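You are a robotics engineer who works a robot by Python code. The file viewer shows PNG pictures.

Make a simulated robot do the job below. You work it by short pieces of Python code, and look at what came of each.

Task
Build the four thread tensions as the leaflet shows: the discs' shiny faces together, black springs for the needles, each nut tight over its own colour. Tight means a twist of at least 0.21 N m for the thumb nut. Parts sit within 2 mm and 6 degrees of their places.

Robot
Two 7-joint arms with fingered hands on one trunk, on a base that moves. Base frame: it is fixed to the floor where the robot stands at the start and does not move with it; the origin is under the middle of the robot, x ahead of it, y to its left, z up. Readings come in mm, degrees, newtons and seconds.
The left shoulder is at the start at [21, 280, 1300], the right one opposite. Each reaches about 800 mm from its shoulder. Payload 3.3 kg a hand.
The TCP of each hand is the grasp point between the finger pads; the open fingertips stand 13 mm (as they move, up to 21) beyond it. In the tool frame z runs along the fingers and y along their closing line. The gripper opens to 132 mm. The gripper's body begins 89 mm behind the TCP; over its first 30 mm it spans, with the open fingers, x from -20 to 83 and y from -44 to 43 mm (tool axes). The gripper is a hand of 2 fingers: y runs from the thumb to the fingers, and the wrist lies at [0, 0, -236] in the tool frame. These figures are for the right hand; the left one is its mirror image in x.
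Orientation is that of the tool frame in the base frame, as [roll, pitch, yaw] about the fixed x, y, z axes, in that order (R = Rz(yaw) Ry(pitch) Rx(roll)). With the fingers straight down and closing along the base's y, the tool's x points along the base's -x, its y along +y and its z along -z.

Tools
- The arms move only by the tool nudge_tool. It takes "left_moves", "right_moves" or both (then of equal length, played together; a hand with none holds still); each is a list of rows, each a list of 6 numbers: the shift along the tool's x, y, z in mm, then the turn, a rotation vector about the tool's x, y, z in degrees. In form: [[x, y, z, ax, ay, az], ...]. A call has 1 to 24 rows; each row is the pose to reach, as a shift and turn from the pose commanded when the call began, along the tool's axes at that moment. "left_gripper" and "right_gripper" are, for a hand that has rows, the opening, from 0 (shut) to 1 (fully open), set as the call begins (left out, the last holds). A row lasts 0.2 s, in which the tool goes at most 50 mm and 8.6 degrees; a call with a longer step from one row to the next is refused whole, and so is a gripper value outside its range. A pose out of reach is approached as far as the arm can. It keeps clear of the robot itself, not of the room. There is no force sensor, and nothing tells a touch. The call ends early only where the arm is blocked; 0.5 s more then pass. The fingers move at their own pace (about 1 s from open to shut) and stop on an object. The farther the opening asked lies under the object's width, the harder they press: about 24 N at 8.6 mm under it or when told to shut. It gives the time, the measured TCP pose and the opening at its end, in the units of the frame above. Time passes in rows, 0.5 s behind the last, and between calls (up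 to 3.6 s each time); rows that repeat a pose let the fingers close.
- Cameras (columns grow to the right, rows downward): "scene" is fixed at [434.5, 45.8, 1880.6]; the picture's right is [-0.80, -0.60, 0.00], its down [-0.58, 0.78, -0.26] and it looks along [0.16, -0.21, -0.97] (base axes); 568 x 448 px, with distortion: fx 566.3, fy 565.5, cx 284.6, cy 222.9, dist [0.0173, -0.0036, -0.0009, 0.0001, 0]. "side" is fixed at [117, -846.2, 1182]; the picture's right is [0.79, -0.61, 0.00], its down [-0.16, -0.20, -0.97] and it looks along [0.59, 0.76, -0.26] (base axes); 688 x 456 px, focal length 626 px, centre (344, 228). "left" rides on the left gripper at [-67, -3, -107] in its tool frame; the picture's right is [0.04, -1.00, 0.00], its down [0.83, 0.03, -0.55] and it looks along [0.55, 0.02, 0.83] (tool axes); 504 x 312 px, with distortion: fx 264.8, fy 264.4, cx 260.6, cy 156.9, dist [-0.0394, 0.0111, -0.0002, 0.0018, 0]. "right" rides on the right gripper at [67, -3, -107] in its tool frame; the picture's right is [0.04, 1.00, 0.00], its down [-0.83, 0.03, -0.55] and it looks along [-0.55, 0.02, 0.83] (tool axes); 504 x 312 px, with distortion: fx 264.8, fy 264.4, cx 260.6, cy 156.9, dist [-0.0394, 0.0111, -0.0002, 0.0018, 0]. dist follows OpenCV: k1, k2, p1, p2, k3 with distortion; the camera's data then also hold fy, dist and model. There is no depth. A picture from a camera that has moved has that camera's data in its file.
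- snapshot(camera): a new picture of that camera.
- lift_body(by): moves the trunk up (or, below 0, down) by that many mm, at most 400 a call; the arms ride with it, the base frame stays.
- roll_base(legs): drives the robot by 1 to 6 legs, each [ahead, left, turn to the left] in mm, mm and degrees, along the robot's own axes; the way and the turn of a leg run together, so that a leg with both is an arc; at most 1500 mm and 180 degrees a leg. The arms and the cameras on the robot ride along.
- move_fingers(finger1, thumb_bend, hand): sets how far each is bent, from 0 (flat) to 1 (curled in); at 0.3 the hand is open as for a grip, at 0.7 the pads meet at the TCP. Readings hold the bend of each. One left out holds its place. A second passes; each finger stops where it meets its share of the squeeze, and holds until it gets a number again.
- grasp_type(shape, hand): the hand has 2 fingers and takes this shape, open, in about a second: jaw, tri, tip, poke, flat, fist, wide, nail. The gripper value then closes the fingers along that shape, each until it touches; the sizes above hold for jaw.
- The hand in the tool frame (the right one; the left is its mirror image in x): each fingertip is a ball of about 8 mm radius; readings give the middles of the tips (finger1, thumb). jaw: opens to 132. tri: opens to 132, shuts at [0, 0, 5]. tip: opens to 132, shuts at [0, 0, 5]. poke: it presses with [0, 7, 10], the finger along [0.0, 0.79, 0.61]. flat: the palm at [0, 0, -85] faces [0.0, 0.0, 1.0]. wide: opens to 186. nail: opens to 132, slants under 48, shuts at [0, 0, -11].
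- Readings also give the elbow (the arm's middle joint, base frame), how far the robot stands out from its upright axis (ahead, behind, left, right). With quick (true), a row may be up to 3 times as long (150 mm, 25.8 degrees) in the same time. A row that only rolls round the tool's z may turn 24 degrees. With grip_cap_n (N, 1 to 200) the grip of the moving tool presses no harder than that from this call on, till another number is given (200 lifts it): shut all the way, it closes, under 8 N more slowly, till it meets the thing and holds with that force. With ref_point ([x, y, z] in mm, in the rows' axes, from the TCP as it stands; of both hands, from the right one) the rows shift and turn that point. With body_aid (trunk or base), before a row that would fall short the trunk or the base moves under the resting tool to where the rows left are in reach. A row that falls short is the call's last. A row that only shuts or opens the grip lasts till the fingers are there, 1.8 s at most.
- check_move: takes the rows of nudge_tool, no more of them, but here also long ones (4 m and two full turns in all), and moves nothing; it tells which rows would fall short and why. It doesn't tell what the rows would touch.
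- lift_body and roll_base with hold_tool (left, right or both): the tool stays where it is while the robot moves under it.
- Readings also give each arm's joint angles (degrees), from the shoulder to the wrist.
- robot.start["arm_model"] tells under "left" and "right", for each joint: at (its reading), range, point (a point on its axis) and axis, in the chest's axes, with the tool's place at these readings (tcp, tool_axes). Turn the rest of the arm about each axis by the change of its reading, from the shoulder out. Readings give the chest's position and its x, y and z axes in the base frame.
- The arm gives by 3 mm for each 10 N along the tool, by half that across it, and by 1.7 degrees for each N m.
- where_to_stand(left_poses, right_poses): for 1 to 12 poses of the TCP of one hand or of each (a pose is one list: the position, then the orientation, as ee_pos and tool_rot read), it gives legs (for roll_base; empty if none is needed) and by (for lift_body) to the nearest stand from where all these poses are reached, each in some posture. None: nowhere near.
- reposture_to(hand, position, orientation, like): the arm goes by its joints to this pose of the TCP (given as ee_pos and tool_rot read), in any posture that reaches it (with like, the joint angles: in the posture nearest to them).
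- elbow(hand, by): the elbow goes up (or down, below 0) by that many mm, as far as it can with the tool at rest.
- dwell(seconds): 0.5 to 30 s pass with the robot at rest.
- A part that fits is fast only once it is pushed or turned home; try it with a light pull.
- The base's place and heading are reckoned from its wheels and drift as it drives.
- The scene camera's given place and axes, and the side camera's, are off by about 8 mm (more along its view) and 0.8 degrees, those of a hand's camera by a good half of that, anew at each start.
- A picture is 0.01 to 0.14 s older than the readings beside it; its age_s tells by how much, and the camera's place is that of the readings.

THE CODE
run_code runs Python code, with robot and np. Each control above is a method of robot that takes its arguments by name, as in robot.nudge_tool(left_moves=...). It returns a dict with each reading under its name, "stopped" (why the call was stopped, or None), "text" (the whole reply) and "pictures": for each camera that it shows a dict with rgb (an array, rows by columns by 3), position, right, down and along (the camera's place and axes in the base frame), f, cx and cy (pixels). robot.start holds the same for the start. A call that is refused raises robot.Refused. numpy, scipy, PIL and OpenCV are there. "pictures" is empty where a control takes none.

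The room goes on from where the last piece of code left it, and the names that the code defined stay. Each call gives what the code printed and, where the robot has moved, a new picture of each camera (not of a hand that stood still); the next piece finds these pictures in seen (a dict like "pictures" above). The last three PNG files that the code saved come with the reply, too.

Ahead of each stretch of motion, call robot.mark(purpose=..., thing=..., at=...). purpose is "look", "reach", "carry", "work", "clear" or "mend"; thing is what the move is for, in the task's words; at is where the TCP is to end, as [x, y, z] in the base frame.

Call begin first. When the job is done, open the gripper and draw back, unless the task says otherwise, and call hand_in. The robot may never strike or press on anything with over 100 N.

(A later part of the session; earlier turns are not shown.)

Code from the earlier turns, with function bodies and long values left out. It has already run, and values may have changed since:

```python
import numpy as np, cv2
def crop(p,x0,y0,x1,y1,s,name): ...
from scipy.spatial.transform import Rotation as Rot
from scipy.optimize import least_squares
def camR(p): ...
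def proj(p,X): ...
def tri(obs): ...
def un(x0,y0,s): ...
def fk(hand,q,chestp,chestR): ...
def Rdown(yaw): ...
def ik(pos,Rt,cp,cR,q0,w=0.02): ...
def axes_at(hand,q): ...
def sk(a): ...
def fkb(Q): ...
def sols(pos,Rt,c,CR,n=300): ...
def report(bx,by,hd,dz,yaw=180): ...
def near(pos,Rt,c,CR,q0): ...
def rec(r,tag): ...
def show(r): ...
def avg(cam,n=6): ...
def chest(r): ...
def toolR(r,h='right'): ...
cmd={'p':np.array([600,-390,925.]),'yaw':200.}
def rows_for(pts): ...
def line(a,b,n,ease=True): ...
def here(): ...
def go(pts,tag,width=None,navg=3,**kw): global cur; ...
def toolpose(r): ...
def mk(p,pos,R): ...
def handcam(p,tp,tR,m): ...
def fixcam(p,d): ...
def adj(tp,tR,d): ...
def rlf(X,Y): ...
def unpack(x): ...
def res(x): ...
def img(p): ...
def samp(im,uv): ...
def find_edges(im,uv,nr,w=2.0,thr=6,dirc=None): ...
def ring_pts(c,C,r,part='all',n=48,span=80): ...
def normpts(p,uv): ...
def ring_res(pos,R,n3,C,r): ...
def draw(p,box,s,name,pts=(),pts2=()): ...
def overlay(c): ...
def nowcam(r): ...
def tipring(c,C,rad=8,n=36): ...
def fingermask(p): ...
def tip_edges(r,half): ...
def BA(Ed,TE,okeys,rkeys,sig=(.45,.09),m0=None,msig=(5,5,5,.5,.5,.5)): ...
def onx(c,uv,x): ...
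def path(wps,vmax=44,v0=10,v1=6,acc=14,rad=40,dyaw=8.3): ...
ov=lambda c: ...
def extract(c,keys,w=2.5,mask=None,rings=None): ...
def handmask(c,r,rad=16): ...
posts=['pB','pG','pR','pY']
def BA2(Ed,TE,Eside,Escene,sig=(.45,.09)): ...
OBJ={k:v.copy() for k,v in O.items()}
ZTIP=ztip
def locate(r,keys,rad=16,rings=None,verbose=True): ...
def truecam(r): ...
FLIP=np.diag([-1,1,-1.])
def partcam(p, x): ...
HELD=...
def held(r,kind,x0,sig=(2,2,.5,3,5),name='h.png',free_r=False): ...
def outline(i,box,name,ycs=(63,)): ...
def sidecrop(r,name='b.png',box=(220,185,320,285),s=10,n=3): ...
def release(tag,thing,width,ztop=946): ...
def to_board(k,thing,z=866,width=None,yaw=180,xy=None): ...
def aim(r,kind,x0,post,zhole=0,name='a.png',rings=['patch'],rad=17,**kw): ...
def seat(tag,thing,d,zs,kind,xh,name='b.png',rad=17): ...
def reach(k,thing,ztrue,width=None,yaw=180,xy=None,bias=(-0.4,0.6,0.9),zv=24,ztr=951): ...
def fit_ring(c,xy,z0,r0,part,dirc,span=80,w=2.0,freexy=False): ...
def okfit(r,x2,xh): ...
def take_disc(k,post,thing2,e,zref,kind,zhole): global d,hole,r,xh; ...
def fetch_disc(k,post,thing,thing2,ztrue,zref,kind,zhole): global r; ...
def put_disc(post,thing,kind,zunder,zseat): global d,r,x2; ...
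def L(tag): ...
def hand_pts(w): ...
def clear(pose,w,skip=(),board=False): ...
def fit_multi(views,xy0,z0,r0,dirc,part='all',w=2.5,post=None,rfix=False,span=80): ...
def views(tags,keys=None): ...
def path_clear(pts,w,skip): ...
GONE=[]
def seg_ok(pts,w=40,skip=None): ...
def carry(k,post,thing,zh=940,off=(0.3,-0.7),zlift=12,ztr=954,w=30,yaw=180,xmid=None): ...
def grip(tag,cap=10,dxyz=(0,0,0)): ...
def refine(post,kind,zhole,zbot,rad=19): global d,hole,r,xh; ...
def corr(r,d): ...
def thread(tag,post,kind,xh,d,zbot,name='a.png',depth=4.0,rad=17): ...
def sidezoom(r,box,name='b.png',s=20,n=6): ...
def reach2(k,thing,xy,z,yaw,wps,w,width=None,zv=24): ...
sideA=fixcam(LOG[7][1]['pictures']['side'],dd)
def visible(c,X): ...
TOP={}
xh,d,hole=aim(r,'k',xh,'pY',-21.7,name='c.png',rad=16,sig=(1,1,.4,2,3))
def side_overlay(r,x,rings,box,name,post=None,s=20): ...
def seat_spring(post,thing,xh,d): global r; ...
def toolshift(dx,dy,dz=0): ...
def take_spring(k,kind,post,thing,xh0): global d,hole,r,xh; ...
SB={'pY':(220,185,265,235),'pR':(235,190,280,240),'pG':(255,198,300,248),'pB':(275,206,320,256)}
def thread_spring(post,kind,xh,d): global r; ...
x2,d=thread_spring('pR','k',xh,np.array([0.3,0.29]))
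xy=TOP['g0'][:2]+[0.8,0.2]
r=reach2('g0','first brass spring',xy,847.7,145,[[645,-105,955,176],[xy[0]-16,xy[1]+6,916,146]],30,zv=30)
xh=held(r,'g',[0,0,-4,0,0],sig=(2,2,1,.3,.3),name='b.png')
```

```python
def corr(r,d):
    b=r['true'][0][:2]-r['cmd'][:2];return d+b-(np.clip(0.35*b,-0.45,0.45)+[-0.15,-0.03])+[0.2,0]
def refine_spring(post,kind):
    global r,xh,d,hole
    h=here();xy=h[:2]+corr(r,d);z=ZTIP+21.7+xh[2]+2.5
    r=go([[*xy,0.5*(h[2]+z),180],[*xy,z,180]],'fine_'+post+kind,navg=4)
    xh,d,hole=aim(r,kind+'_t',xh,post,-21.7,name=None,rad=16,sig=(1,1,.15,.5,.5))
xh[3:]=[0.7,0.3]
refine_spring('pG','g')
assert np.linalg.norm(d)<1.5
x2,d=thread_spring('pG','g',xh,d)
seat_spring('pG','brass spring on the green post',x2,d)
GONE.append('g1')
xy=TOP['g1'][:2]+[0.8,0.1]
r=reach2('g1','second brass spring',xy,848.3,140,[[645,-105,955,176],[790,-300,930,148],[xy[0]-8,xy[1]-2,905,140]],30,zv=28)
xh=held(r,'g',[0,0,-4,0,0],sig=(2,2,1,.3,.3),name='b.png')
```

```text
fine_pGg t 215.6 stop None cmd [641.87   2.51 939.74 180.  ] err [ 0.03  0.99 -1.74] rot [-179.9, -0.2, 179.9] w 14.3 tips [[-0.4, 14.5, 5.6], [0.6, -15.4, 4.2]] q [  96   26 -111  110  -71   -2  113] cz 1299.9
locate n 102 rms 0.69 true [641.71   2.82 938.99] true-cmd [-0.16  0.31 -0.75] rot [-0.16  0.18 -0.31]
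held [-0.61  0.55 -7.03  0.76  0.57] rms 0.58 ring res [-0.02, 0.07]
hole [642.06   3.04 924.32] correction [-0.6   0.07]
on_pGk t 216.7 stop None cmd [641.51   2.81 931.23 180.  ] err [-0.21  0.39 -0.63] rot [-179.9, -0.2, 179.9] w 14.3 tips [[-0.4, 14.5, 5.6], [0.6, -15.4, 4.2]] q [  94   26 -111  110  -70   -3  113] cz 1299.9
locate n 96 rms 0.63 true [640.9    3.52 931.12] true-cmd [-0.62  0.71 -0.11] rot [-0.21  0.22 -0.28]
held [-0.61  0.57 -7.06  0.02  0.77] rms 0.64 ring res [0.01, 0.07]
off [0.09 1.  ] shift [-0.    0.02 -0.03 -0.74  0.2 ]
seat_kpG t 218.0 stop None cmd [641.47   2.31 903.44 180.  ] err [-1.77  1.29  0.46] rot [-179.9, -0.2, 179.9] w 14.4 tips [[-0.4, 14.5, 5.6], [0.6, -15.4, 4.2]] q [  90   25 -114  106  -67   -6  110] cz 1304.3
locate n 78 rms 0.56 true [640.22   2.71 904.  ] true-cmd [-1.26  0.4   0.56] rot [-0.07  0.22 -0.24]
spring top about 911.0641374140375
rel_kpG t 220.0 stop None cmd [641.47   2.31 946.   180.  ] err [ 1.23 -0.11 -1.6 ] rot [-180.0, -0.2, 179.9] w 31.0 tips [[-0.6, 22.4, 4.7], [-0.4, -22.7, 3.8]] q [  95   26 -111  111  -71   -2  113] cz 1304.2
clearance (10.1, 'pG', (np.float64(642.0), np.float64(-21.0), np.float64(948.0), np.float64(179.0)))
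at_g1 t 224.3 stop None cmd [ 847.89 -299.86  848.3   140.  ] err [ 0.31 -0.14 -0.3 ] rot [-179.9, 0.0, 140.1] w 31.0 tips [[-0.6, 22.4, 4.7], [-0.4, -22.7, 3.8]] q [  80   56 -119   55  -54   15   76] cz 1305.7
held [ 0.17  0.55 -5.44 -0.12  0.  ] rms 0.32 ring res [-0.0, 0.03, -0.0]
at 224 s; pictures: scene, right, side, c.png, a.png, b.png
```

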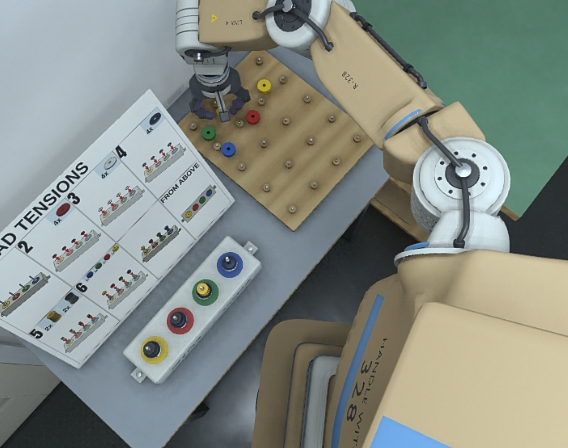

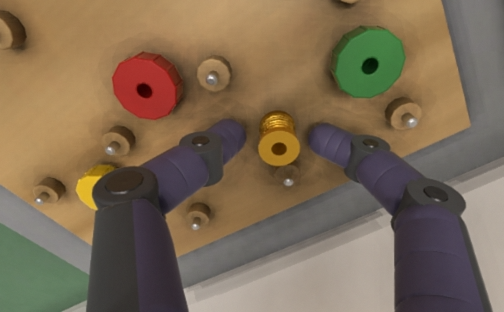

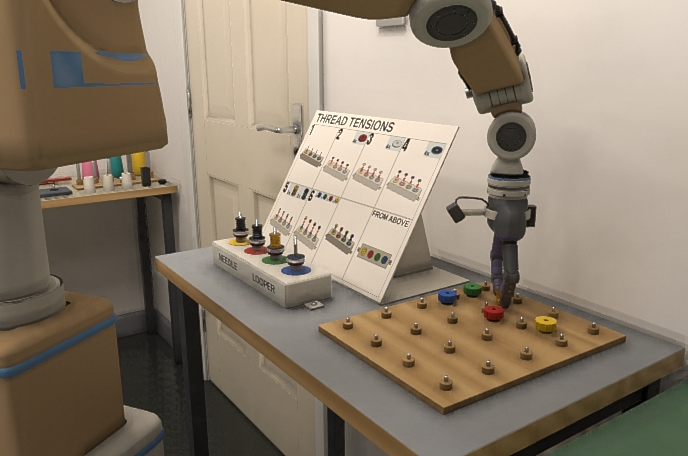

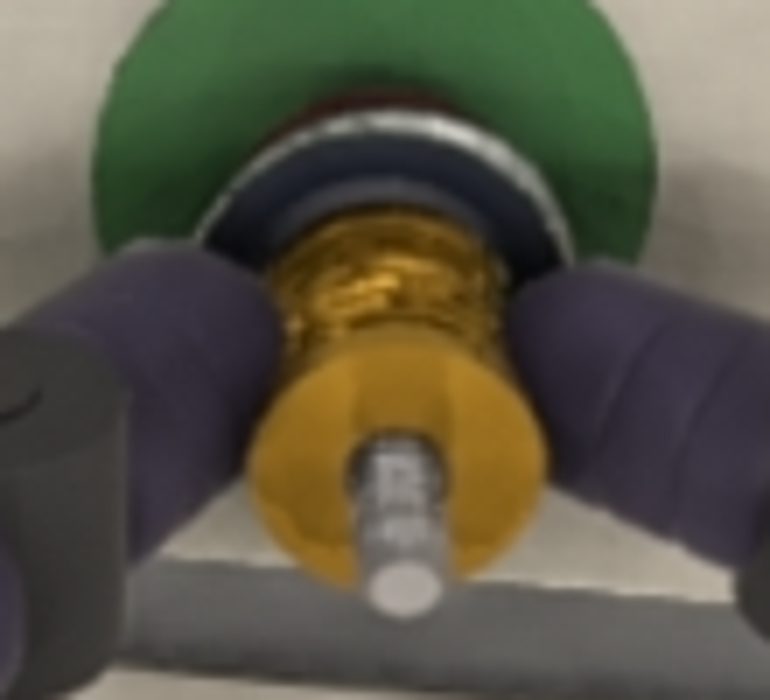

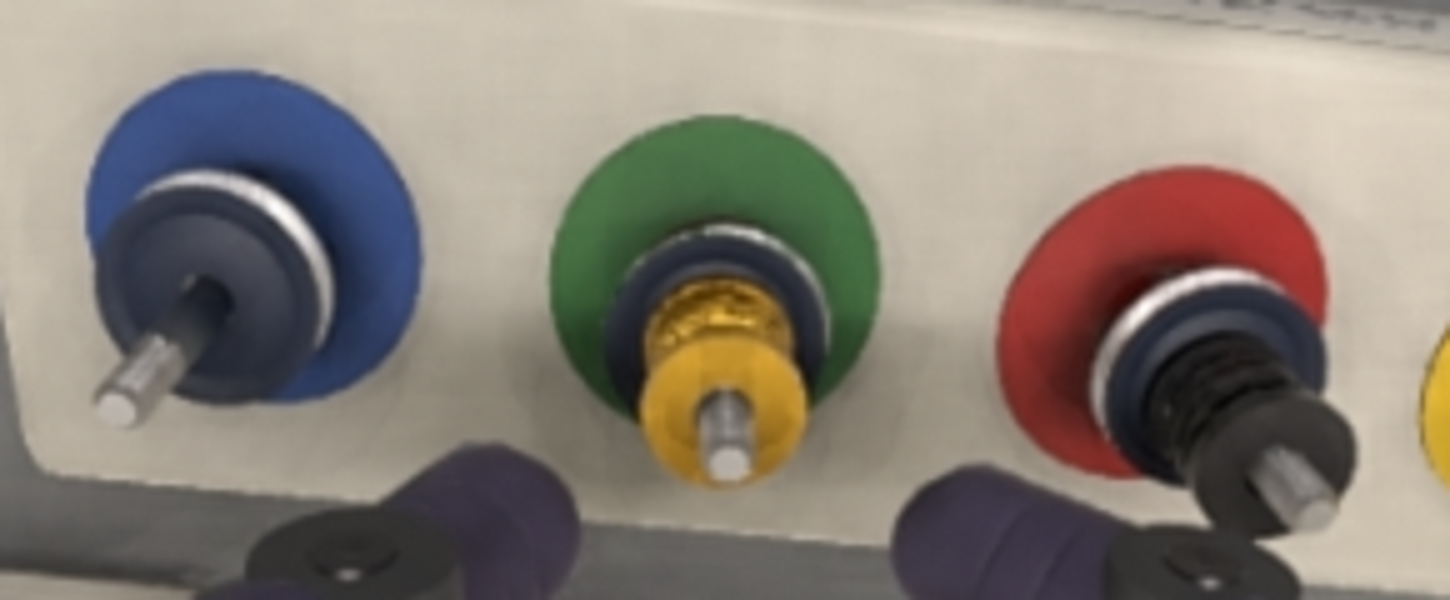

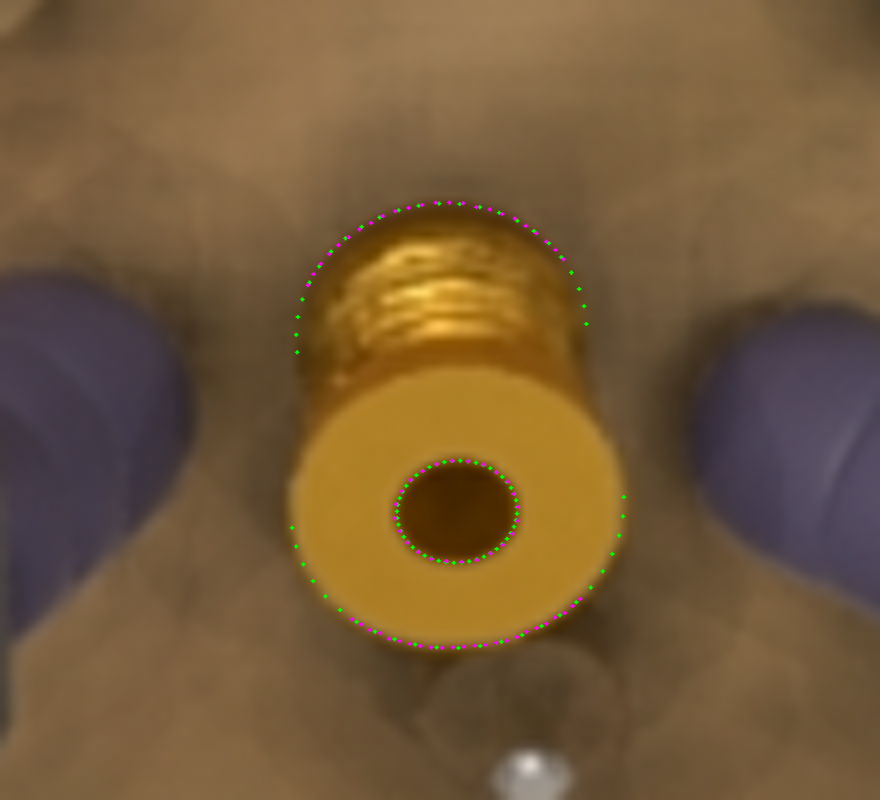

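```python
def carry(k,post,thing,zh=940,off=(0.3,-0.7),zlift=12,ztr=954,w=30,yaw=180,via=None):
    h=here();x,y=OBJ[post]+off
    robot.mark(purpose='carry',thing=thing,at=[x,y,zh])
    up=[[h[0],h[1],h[2]+4,h[3]],[h[0],h[1],h[2]+zlift,h[3]]]
    sv=(cmd['p'].copy(),cmd['yaw']);cmd['p']=np.array(up[-1][:3])
    wps=[[h[0]-4,h[1]-1,h[2]+48,h[3]+0.05*(yaw-h[3])]]+(via or VIA)
    if y>-40: wps+=[[640+0.05*(h[0]-640),-140,ztr,yaw+0.15*(h[3]-yaw)],[x,y-22,ztr+2,yaw],[x,y,zh,yaw]]
    else: wps+=[[x*0.92+0.08*h[0],y-45,ztr+2,yaw],[x,y,zh,yaw]]
    try: pts=up+path(wps,v0=20)
    finally: cmd['p'],cmd['yaw']=sv
    seg_ok(pts,w,[post])
    return go(pts,'hov_'+post+'_'+k,navg=4)
VIA=[[745,-265,935,158]]
take_spring('g1','g','pB','brass spring to the blue post',xh)
```

```text
grip_g1 t 225.7 stop None cmd [ 848.01 -299.52  848.3   140.  ] err [ 0.39 -0.08 -0.3 ] rot [-179.8, -0.1, 140.2] w 16.2 tips [[-0.2, 14.4, 3.4], [-0.3, -15.1, 3.9]] q [  80   56 -119   56  -54   15   76] cz 1305.7
held [-0.77  0.26 -5.45  0.46  0.42] rms 0.47 ring res [-0.02, 0.04, -0.02]
clearance (13.6, 'peg4', (np.float64(848.0), np.float64(-300.0), np.float64(850.0), np.float64(140.0)))
hov_pB_g1 t 229.3 stop None cmd [637.15 -63.22 944.82 180.  ] err [-1.25 -2.48 -2.22] rot [179.8, -0.2, 179.9] w 15.2 tips [[-0.1, 14.2, 4.9], [-0.3, -13.7, 4.6]] q [  96   39 -112  123  -72   -6  112] cz 1302.0
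locate n 76 rms 0.54 true [637.12 -64.12 944.04] true-cmd [-0.03 -0.9  -0.78] rot [-0.1   0.15 -0.2 ]
held [-0.65  0.4  -5.43  0.39  1.3 ] rms 0.54 ring res [-0.01, 0.03]
hole [637.24 -63.9  927.78] correction [0.28 1.24]
at 229 s; pictures: scene, right, side, b.png, c.png, a.png
```

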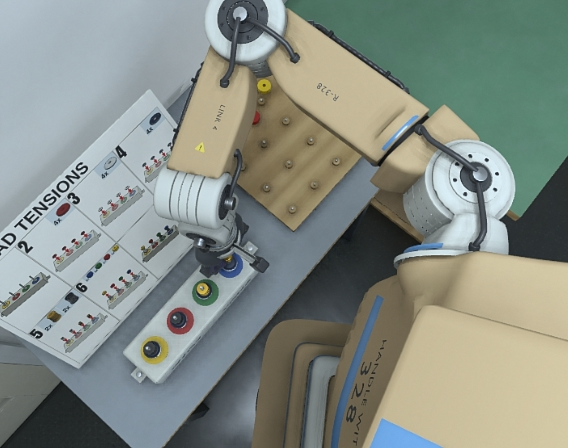

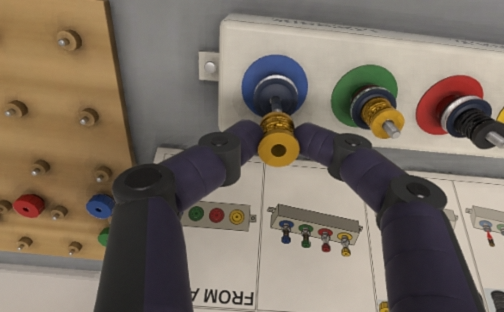

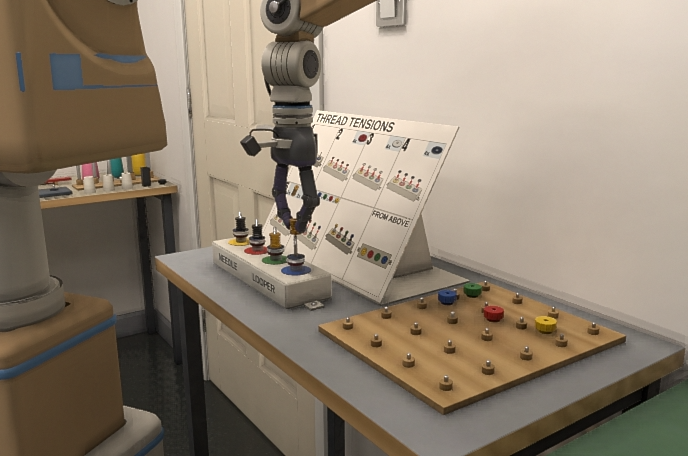

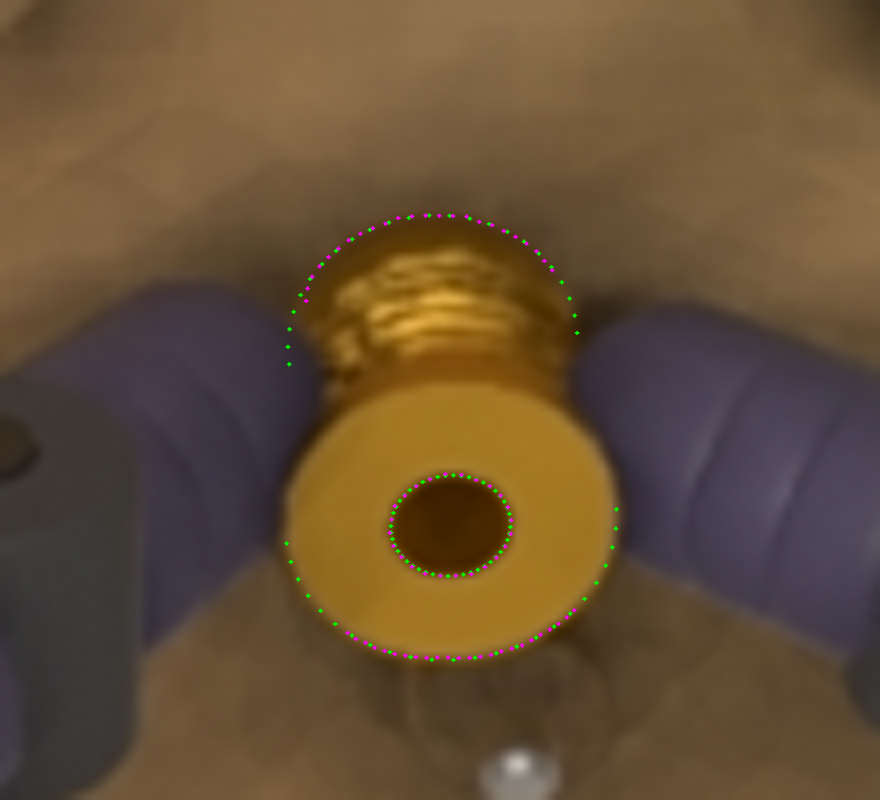

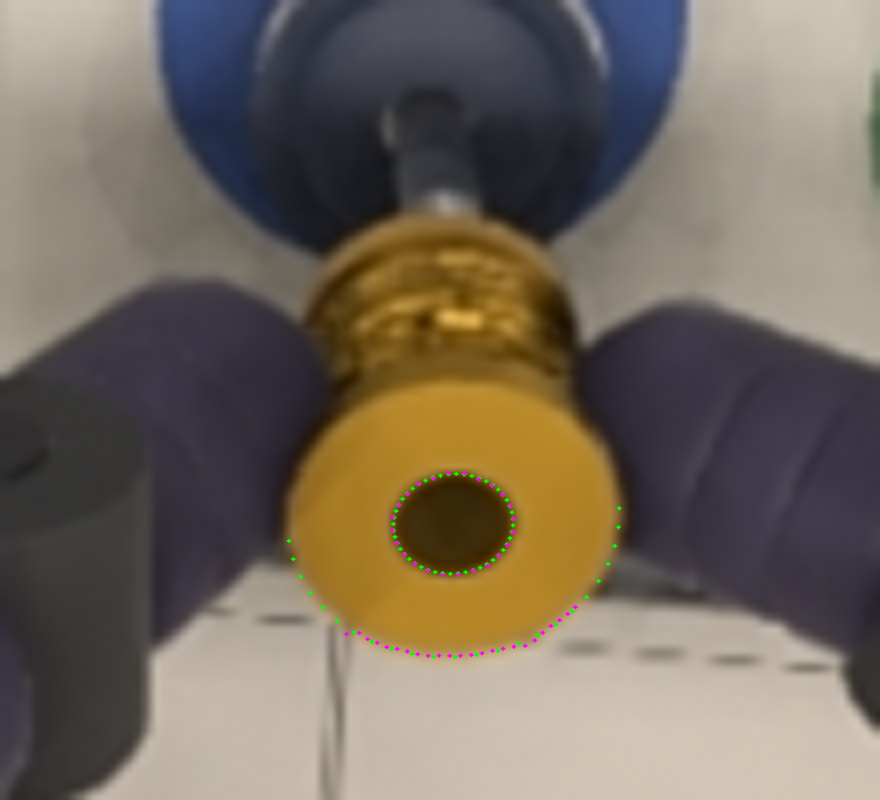

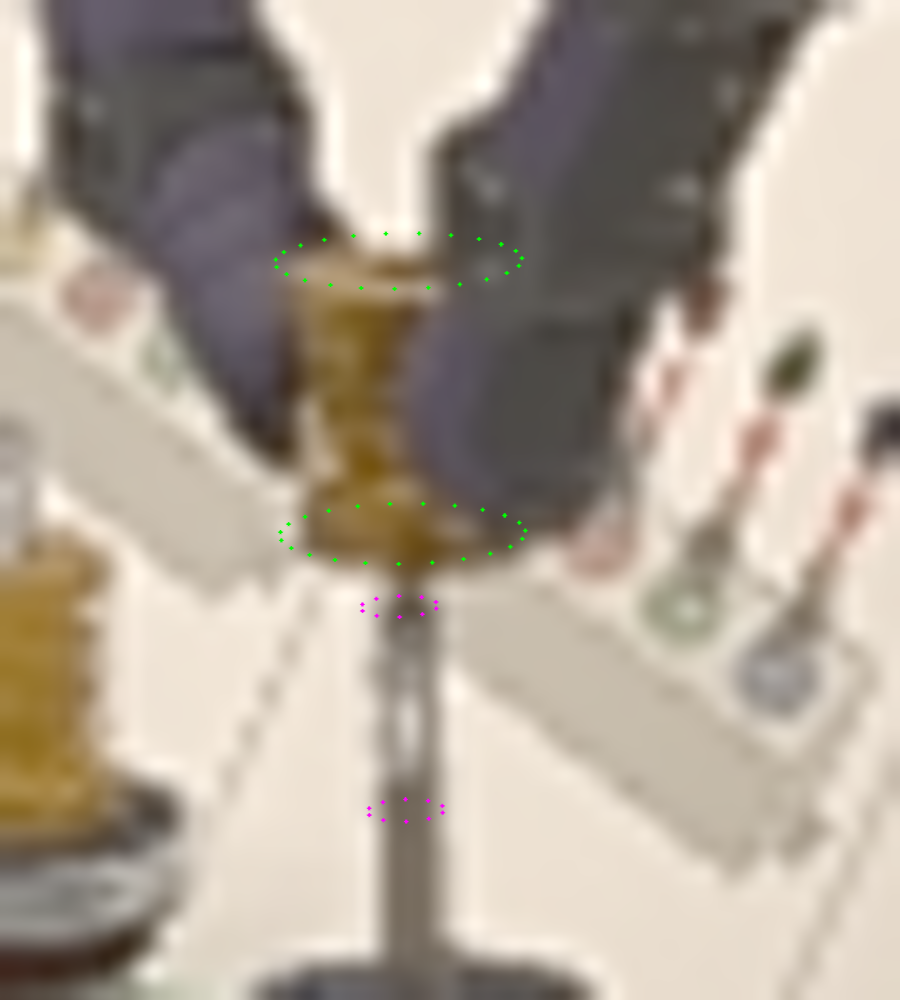

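```python
xh=np.array([-0.85,0.4,-5.1,0.4,0.4])
x2,d=thread_spring('pB','g',xh,np.array([-0.15,1.24]))
def seat_spring(post,thing,xh,d,wopen=30):
    global r
    h=here();xy=h[:2]+d;zs=889.0+21.7+xh[2]-0.2;robot.mark(purpose='carry',thing=thing,at=[*xy,zs]);L_=h[2]-zs
    r=go([[*xy,h[2]-L_*f_,h[3]] for f_ in (0.2,0.48,0.76,0.93,1)],'seat_k'+post)
    tp,tR=locate(r,posts,rings=['patch'],rad=16);print('spring top about',tp[2]-xh[2])
    assert tp[2]-cmd['p'][2]<2.5
    r=release('rel_k'+post,thing,wopen)
    crop(r['pictures']['right'],130,30,420,150,5,'a.png')
seat_spring('pB','brass spring on the blue post',x2,d,38)
sidezoom(r,(220,205,320,280),s=12,n=10)
crop(L('at_k0')['pictures']['right'],315,25,415,125,9,'c.png')
```

```text
on_pBk t 230.9 stop None cmd [637.33 -62.54 933.17 180.  ] err [-0.53 -0.96 -1.77] rot [179.8, -0.2, -180.0] w 15.2 tips [[-0.1, 14.2, 4.9], [-0.3, -13.7, 4.6]] q [  96   38 -115  122  -69   -8  111] cz 1303.7
locate n 69 rms 0.63 true [636.69 -63.09 932.32] true-cmd [-0.64 -0.55 -0.84] rot [-0.1   0.14 -0.13]
held [-0.87  0.44 -5.12 -0.07  0.97] rms 0.74 ring res [0.02, 0.05]
off [0.06 0.01] shift [-0.02  0.04 -0.02 -0.47  0.57]
seat_kpB t 232.2 stop None cmd [637.3  -62.54 905.38 180.  ] err [-0.8  -0.46  0.02] rot [179.9, -0.2, -180.0] w 15.2 tips [[-0.1, 14.2, 4.9], [-0.3, -13.7, 4.6]] q [  91   37 -116  118  -66  -11  109] cz 1303.8
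locate n 54 rms 0.56 true [636.31 -62.47 905.93] true-cmd [-0.99  0.07  0.55] rot [ 0.01  0.2  -0.07]
spring top about 911.0524401091543
rel_kpB t 234.4 stop None cmd [637.3  -62.54 946.   180.  ] err [-0.5   1.34  0.  ] rot [179.8, -0.2, -180.0] w 39.2 tips [[-0.4, 27.1, 5.0], [-0.2, -27.2, 3.4]] q [  97   38 -113  123  -71   -6  113] cz 1303.7
at 234 s; pictures: scene, right, side, a.png, b.png, c.png
```

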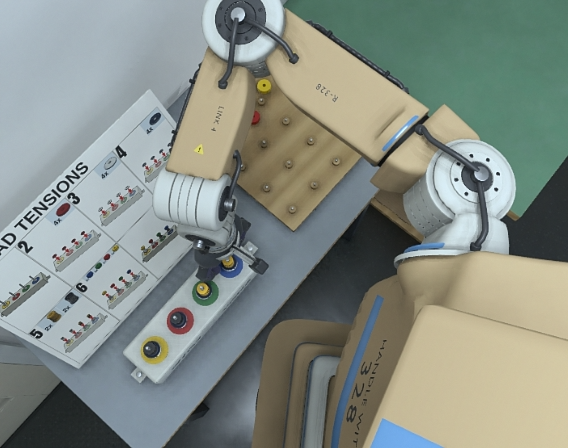

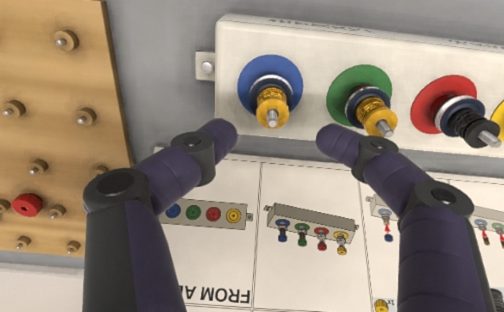

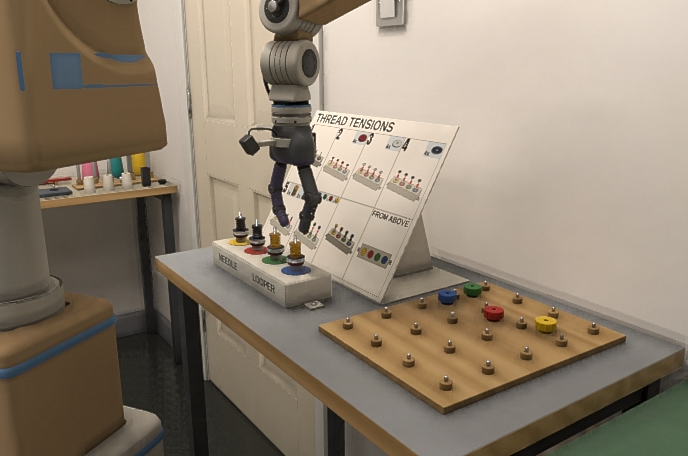

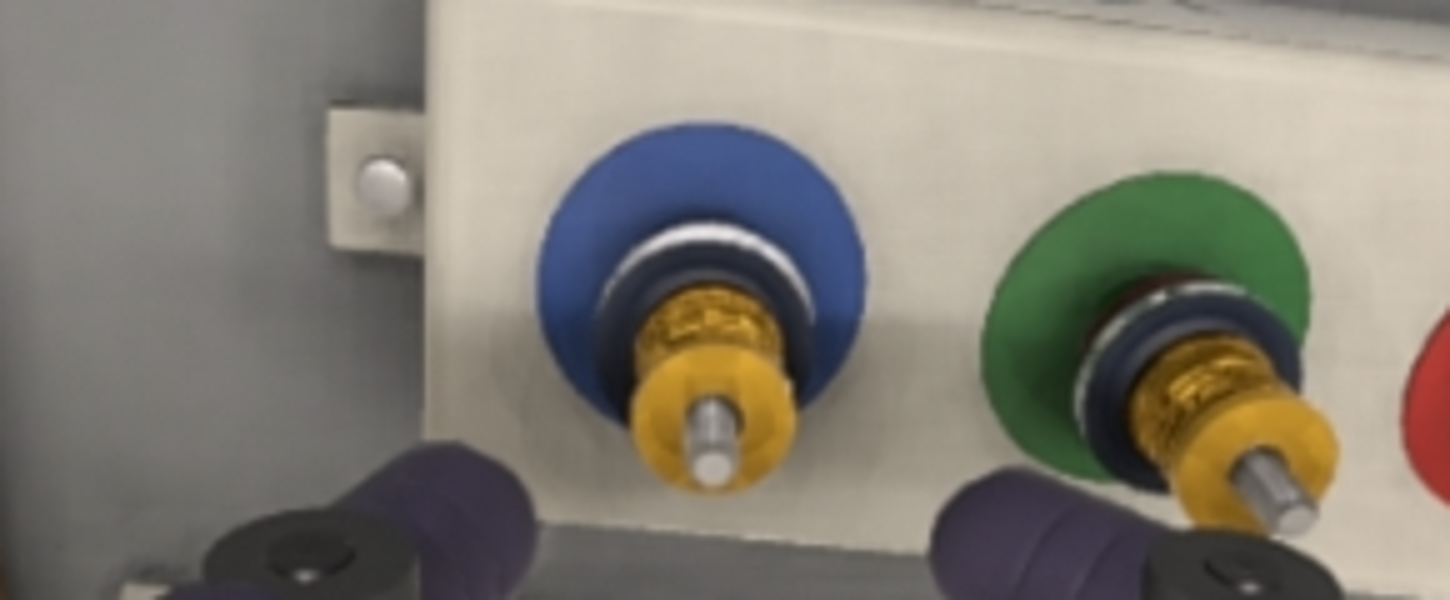

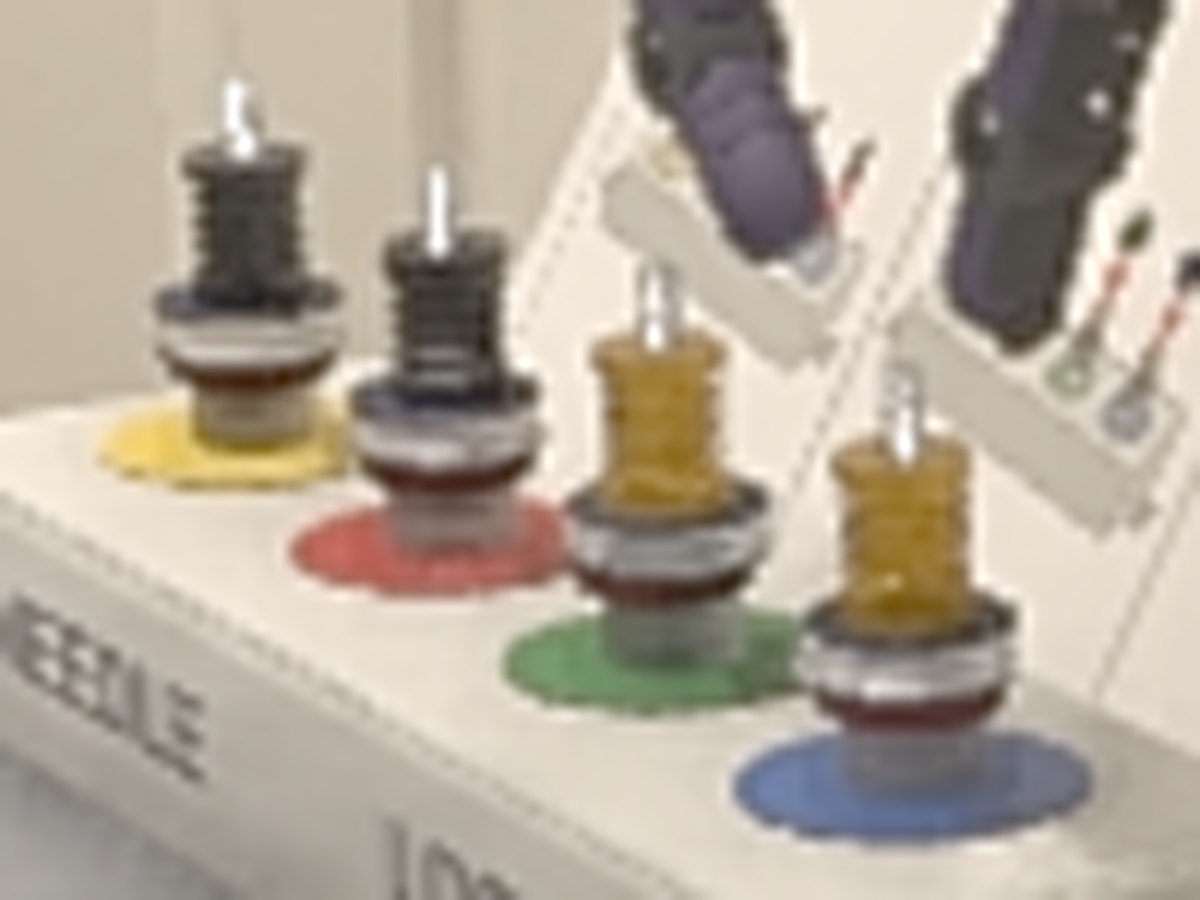

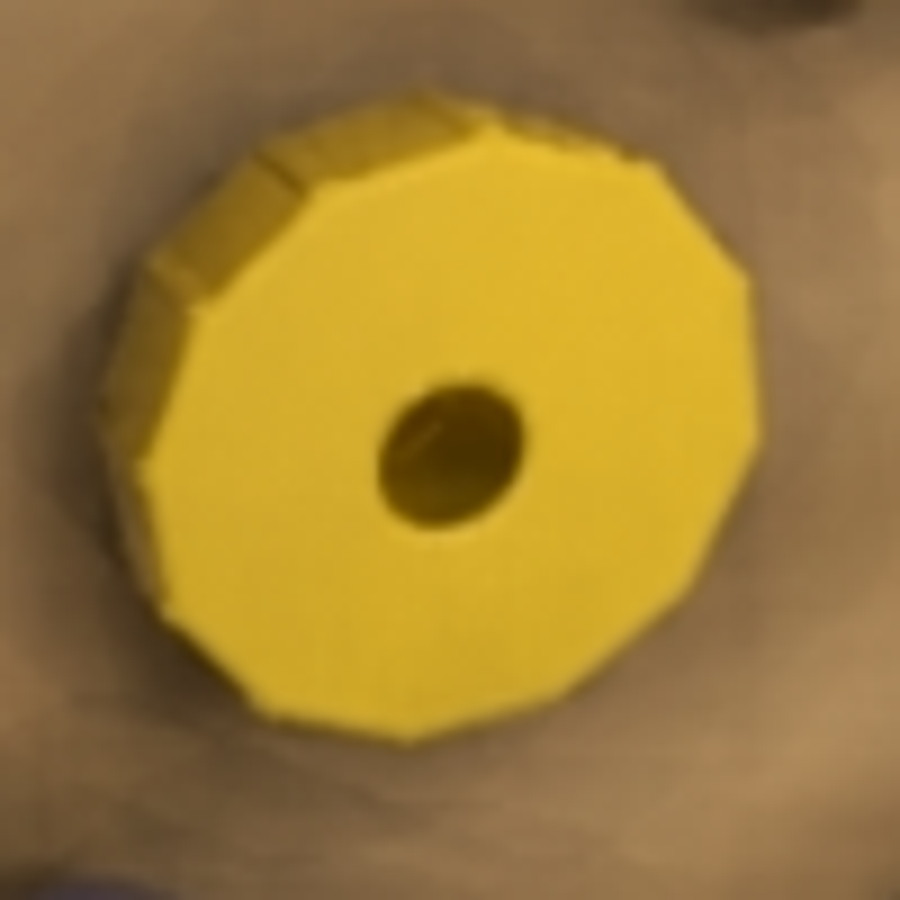

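```python
def poly_pts(c,C,Rc,phi,n=3):
    a=np.radians(phi+15+30*np.arange(13));V=np.c_[np.cos(a),np.sin(a),0*a]*Rc   # phi: direction of a flat's normal
    P=[];N=[]
    for i in range(12):
        for t in np.linspace(0.22,0.78,n): P.append(V[i]*(1-t)+V[i+1]*t);m_=V[i]+V[i+1];N.append(m_/np.linalg.norm(m_))
    P=np.array(P)+C;N=np.array(N);uv=proj(c,P);tg=np.c_[-N[:,1],N[:,0],0*N[:,0]];t=proj(c,P+0.05*tg)-uv
    nr=np.c_[t[:,1],-t[:,0]];nr/=np.linalg.norm(nr,axis=1)[:,None];sc=(nr*(proj(c,P+0.05*N)-uv)).sum(1)/0.05
    return uv,nr*np.sign(sc)[:,None],np.abs(sc),N
def poly_res(pos,R,n3,C,Rc,phi):
    d=n3@R;t=(C[2]-pos[2])/d[:,2];P=pos+d*t[:,None]-C
    a=np.degrees(np.arctan2(P[:,1],P[:,0]))-phi;a=(a+15)%30-15
    return np.hypot(P[:,0],P[:,1])*np.cos(np.radians(a))-Rc*np.cos(np.radians(15))
def fit_nut(c,C,Rc=14.,phi=None,mask=None):
    C=np.array(C,float);best=None
    uv,nr,sc=ring_pts(c,C,Rc*0.98,'all',n=120);e,ok=find_edges(img(c),uv,nr,2.0,4,None)
    if mask is not None:
        ii=np.clip(np.round(e).astype(int),0,[503,311]);ok&=~mask[ii[:,1],ii[:,0]]
    n3=normpts(c,e[ok]);R=camR(c)
    for p0 in (0,10,20):
        s=least_squares(lambda x:poly_res(c['position'],R,n3,np.r_[x[:2],C[2]],x[2],x[3])*sc[ok]/.3,[C[0],C[1],Rc,p0],loss='soft_l1')
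        if best is None or s.cost<best.cost: best=s
    x=best.x;x[3]%=30;return x,round(float(np.sqrt(np.mean(best.fun**2))),2)
PHI={}
for k,tg in (('nY',['at_k0','at_k1','at_d0']),('nR',['at_g1','at_d3','at_s1']),('nG',['at_g1','at_d3']),('nB',['at_s3','at_d3','at_d2'])):
    for t_ in tg:
        c=nowcam(L(t_));x,e=fit_nut(c,np.r_[TOP[k][:2],845.3],mask=fingermask(c));print(k,t_,x,e)
c=truecam(L('at_s3'));C=np.r_[TOP['nB'][:2],845.3]
draw(c,(210,240,280,300),14,'a.png',[ring_pts(c,C-[0,0,z],14,'near')[0] for z in (0,12)],[ring_pts(c,C-[0,0,16],9,'near')[0]])
cs=sideA;C=np.r_[TOP['nY'][:2],845.3]
draw(cs,(525,305,570,345),20,'b.png',[ring_pts(cs,C-[0,0,z],14,'near')[0] for z in (0,12)],[ring_pts(cs,C-[0,0,16],9,'near')[0]])
```

```text
nY at_k0 [ 816.37 -399.44   14.12   21.47] 0.85
nY at_k1 [ 816.56 -399.     14.16   21.22] 0.67
nY at_d0 [ 817.59 -398.47   14.21   22.04] 0.64
nR at_g1 [ 792.48 -330.91   13.99   12.24] 2.27
nR at_d3 [ 792.4  -330.28   13.68   13.12] 2.6
nR at_s1 [ 792.74 -330.24   13.75   12.62] 2.12
nG at_g1 [ 839.92 -249.71   14.03   24.11] 2.63
nG at_d3 [ 841.61 -249.34   14.01   22.55] 2.16
nB at_s3 [ 787.79 -246.08   13.97   18.43] 2.0
nB at_d3 [ 788.5  -245.58   13.96   19.35] 1.88
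nB at_d2 [ 788.99 -245.18   14.28   14.33] 1.53
at 234 s; pictures: a.png, b.png
```

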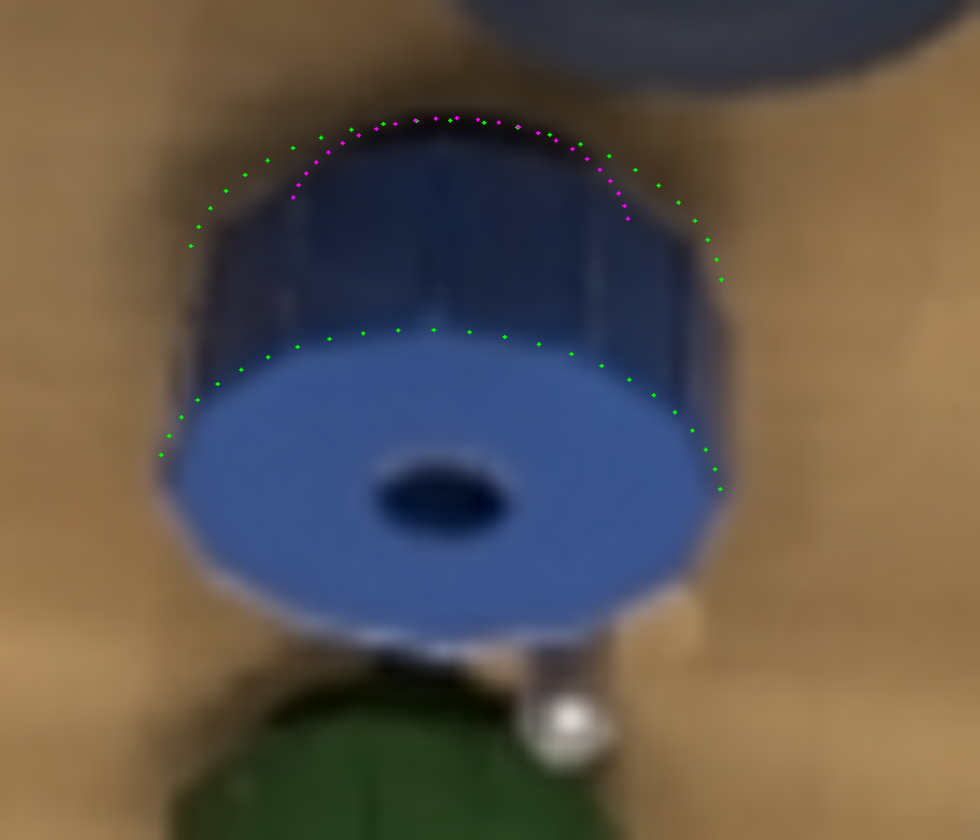

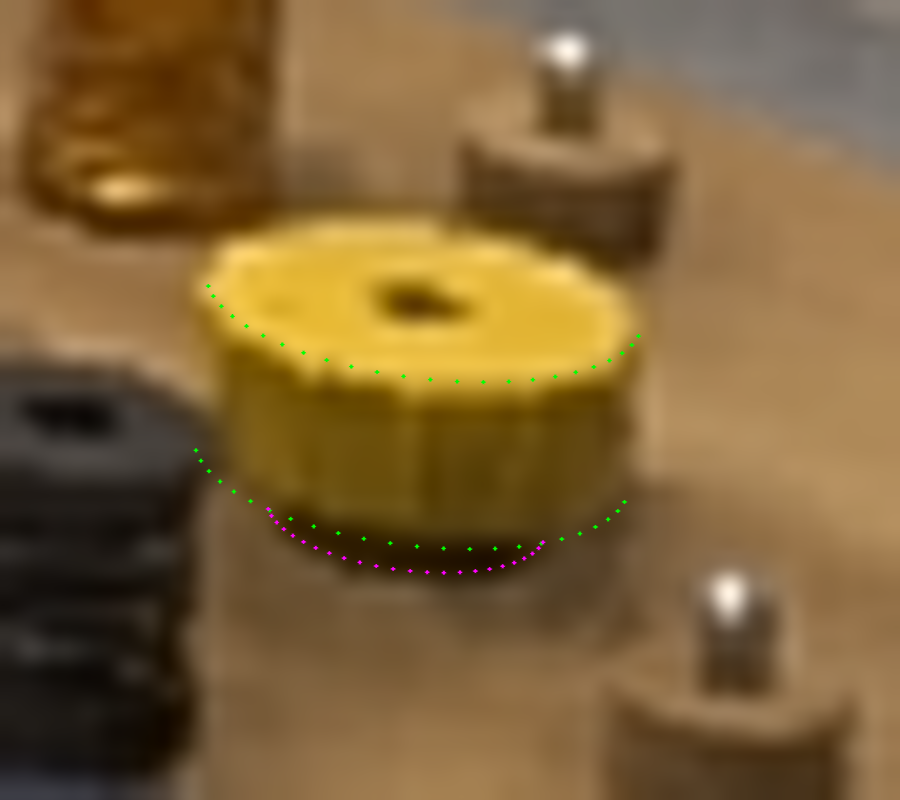

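```python
PHI={'nY':21.5,'nR':12.5,'nG':23.5,'nB':18.7}
NUT=dict(R=14.05,hb=11.,rh=3.1)
def held_nut(r,x0,phi0,sig=(2,2,.6,2,3),name='h.png',bottom=True,hole=True,psig=8,verbose=True,w0=3.0):
    p=r['pictures']['right'];im=img(p);x0=np.r_[np.array(x0,float)[:5],phi0];x=x0.copy()
    for w in (w0,1.8,1.2):
        c=partcam(p,x);E=[]
        uv,nr,sc,N=poly_pts(c,np.zeros(3),NUT['R'],x[5],4);sel=np.abs(N[:,0])>0.62
        e,ok=find_edges(im,uv[sel],nr[sel],w,3,None);E.append(('p',0,normpts(p,e[ok]),sc[sel][ok],e[ok]))
        if bottom:
            uv,nr,sc,N=poly_pts(c,np.array([0,0,-NUT['hb']]),NUT['R'],x[5],4);sel=N[:,0]<-0.7
            e,ok=find_edges(im,uv[sel],nr[sel],min(w,2),3,None)
            if ok.sum()>2: E.append(('p',-NUT['hb'],normpts(p,e[ok]),sc[sel][ok]*0.6,e[ok]))
        if hole:
            uv,nr,sc=ring_pts(c,[0,0,0],NUT['rh'],'all',n=24);e,ok=find_edges(im,uv,nr,min(w,2.5),3,(1,1,1))
            if ok.sum()>2: E.append(('r',0,normpts(p,e[ok]),sc[ok],e[ok]))
        def parts(x):
            c=partcam(p,x);R=camR(c)
            return [(poly_res(c['position'],R,n3,np.array([0,0,z]),NUT['R'],x[5]) if t_=='p' else ring_res(c['position'],R,n3,np.array([0,0,z]),NUT['rh']))*sc/0.35 for t_,z,n3,sc,e in E]
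        s=least_squares(lambda x:np.concatenate([(x-x0)/np.r_[sig,psig]]+parts(x)),x,loss='soft_l1');x=s.x
    if verbose: print('nut in hand',x,'rms %.2f'%np.sqrt(np.mean(s.fun**2)),[round(float(np.mean(q))*0.35,2) for q in parts(x)])
    c=partcam(p,x)
    if name: draw(p,(222,85,332,185),8,name,[poly_pts(c,np.zeros(3),NUT['R'],x[5],2)[0]],[e[4] for e in E])
    return x
GONE.append('nB')
xy=TOP['nB'][:2]+[0.9,0.1]
r=reach2('nB','blue thumb nut',xy,846,198.7,[[645,-105,955,184],[735,-248,925,197],[xy[0]-6,xy[1]-1,895,198.7]],39,zv=24)
xn=held_nut(r,[0,0,0,0,0],0,sig=(2,2,1,.3,.3),name='b.png')
```

```text
clearance (9.7, 'leaflet', (np.float64(788.0), np.float64(-246.0), np.float64(866.0), np.float64(199.0)))
at_nB t 238.0 stop None cmd [ 788.27 -245.92  846.    198.7 ] err [-0.87 -0.28  0.6 ] rot [-179.8, 0.0, -161.4] w 39.2 tips [[-0.4, 27.1, 5.0], [-0.2, -27.2, 3.4]] q [  86   60 -124   83  -52    2   36] cz 1304.4
nut in hand [-1.3  -0.56  0.97  0.09  0.16 -1.95] rms 0.84 [-0.09, -0.07, 0.35]
at 238 s; pictures: scene, right, side, b.png
```

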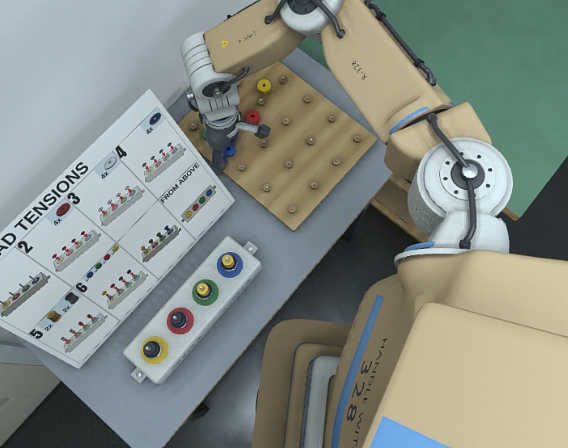

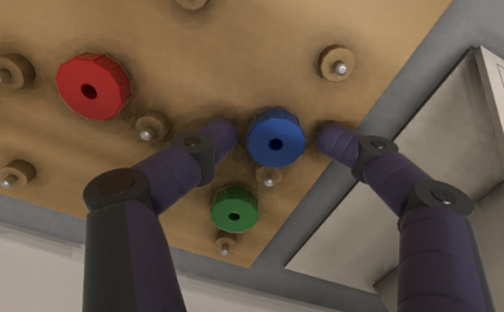

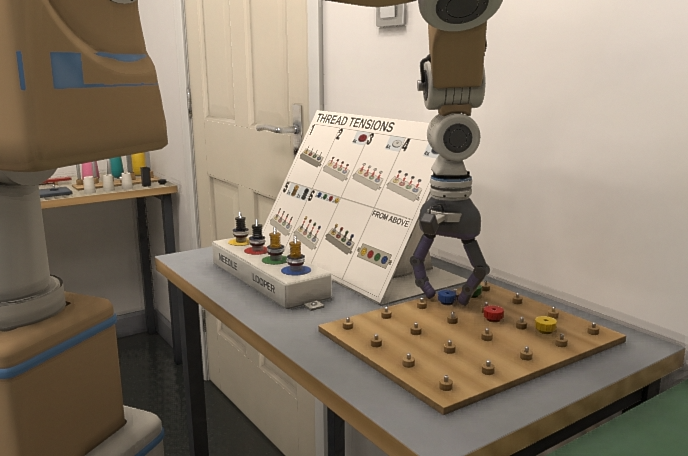

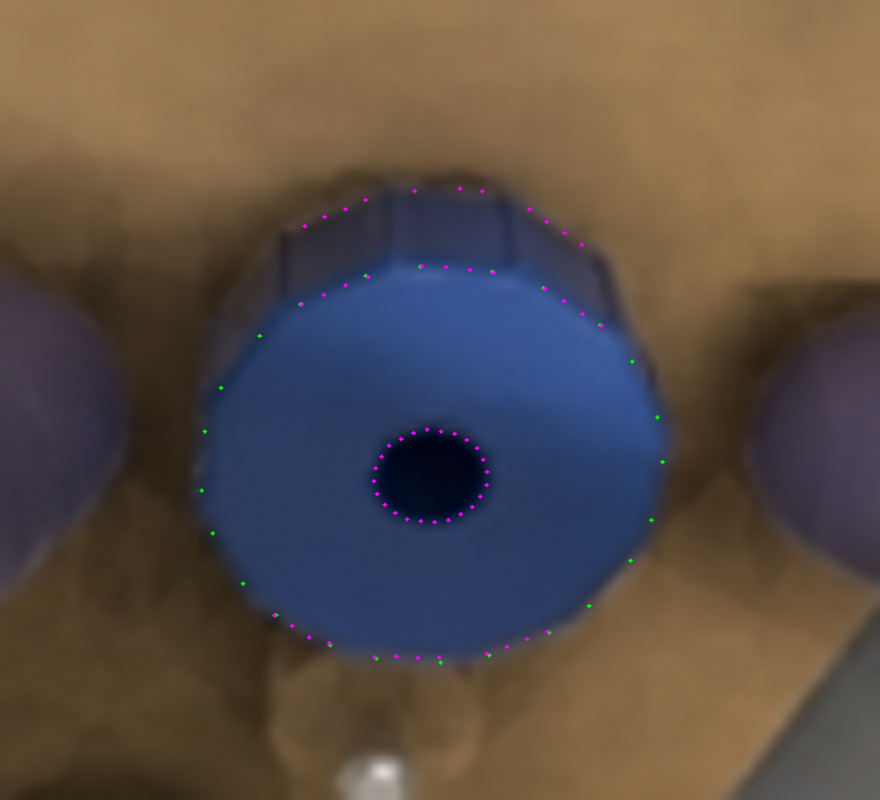

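```python
NUT['rh']=3.27
r=grip('grip_nB',cap=15,dxyz=toolshift(-1.1,-0.3,-0.7))
xn=held_nut(r,[0,0,0.3,0,0],0,sig=(2,2,1,2,3),name='b.png')
assert 18<r['right_width']<29 and abs(xn[0])<2.5 and abs(xn[4])<4
def carry_nut(k,post,thing,xn,via,yaw,zh=None):
    h=here();zh=ZTIP+16+xn[2]+5
    x,y=OBJ[post]-(Rdown(yaw)@np.r_[xn[:2],0])[:2]+[0.4,0]
    robot.mark(purpose='carry',thing=thing,at=[x,y,zh])
    up=[[h[0],h[1],h[2]+4,h[3]],[h[0],h[1],h[2]+18,h[3]]]
    sv=(cmd['p'].copy(),cmd['yaw']);cmd['p']=np.array(up[-1][:3])
    try: pts=up+path(via+[[x,y,zh,yaw]],v0=24,v1=10,dyaw=8.5)
    finally: cmd['p'],cmd['yaw']=sv
    print(len(pts),'rows');seg_ok(pts,28,[post])
    return go(pts,'hov_'+post+'_'+k,navg=4)
def aim_nut(r,xn,post,name='c.png',**kw):
    tp,tR=locate(r,posts,rings=['patch'],rad=20);x=held_nut(r,xn[:5],xn[5],sig=(1,1,.3,1,1.5),name=name,**kw)
    Rp=Rot.from_rotvec(np.radians([x[3],x[4],0])).as_matrix()@FLIP
    bot=tp+tR@(x[:3]+Rp@[0,0,-16]);top=tp+tR@x[:3];d=OBJ[post]-bot[:2]
    print('nut top',top,'bottom',bot,'correction',d);return x,d
r=carry_nut('nB','pB','blue nut to the blue post',xn,[[775,-250,895,215],[725,-245,935,255],[650,-108,960,318]],338)
xn,d=aim_nut(r,xn,'pB')
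side_overlay(r,xn,[(0,14),(-11,14),(-16,9)],SB['pB'],'a.png','pB')
```

```text
grip_nB t 239.0 stop None cmd [ 789.41 -245.85  845.3   198.7 ] err [-0.71 -0.85  0.4 ] rot [-179.9, -0.1, -161.4] w 22.7 tips [[0.1, 20.1, 5.4], [-0.4, -19.6, 5.3]] q [  86   60 -124   82  -52    2   35] cz 1304.5
nut in hand [-0.45  0.55  0.64  0.89  0.05 -2.98] rms 0.53 [-0.01, -0.1, 0.11]
21 rows
clearance (12.5, 'leaflet', (np.float64(789.0), np.float64(-246.0), np.float64(863.0), np.float64(199.0)))
hov_pB_nB t 244.4 stop None cmd [638.54 -62.32 944.2  338.  ] err [ 1.16 -0.08 -0.6 ] rot [-179.7, 0.0, -22.1] w 23.6 tips [[0.3, 17.7, 4.8], [-0.1, -18.4, 3.3]] q [ 100   37 -119  123  -66   -6  -45] cz 1304.6
locate n 94 rms 0.80 true [638.29 -62.77 944.34] true-cmd [-0.25 -0.46  0.14] rot [ 0.3  -0.11 -0.01]
nut in hand [ 0.39  0.53 -1.81  0.86  0.37 -5.19] rms 1.48 [0.01, 0.09, 0.11]
nut top [638.45 -63.42 946.15] bottom [638.67 -63.15 930.15] correction [-1.15  0.5 ]
at 244 s; pictures: scene, right, side, b.png, c.png, a.png
```

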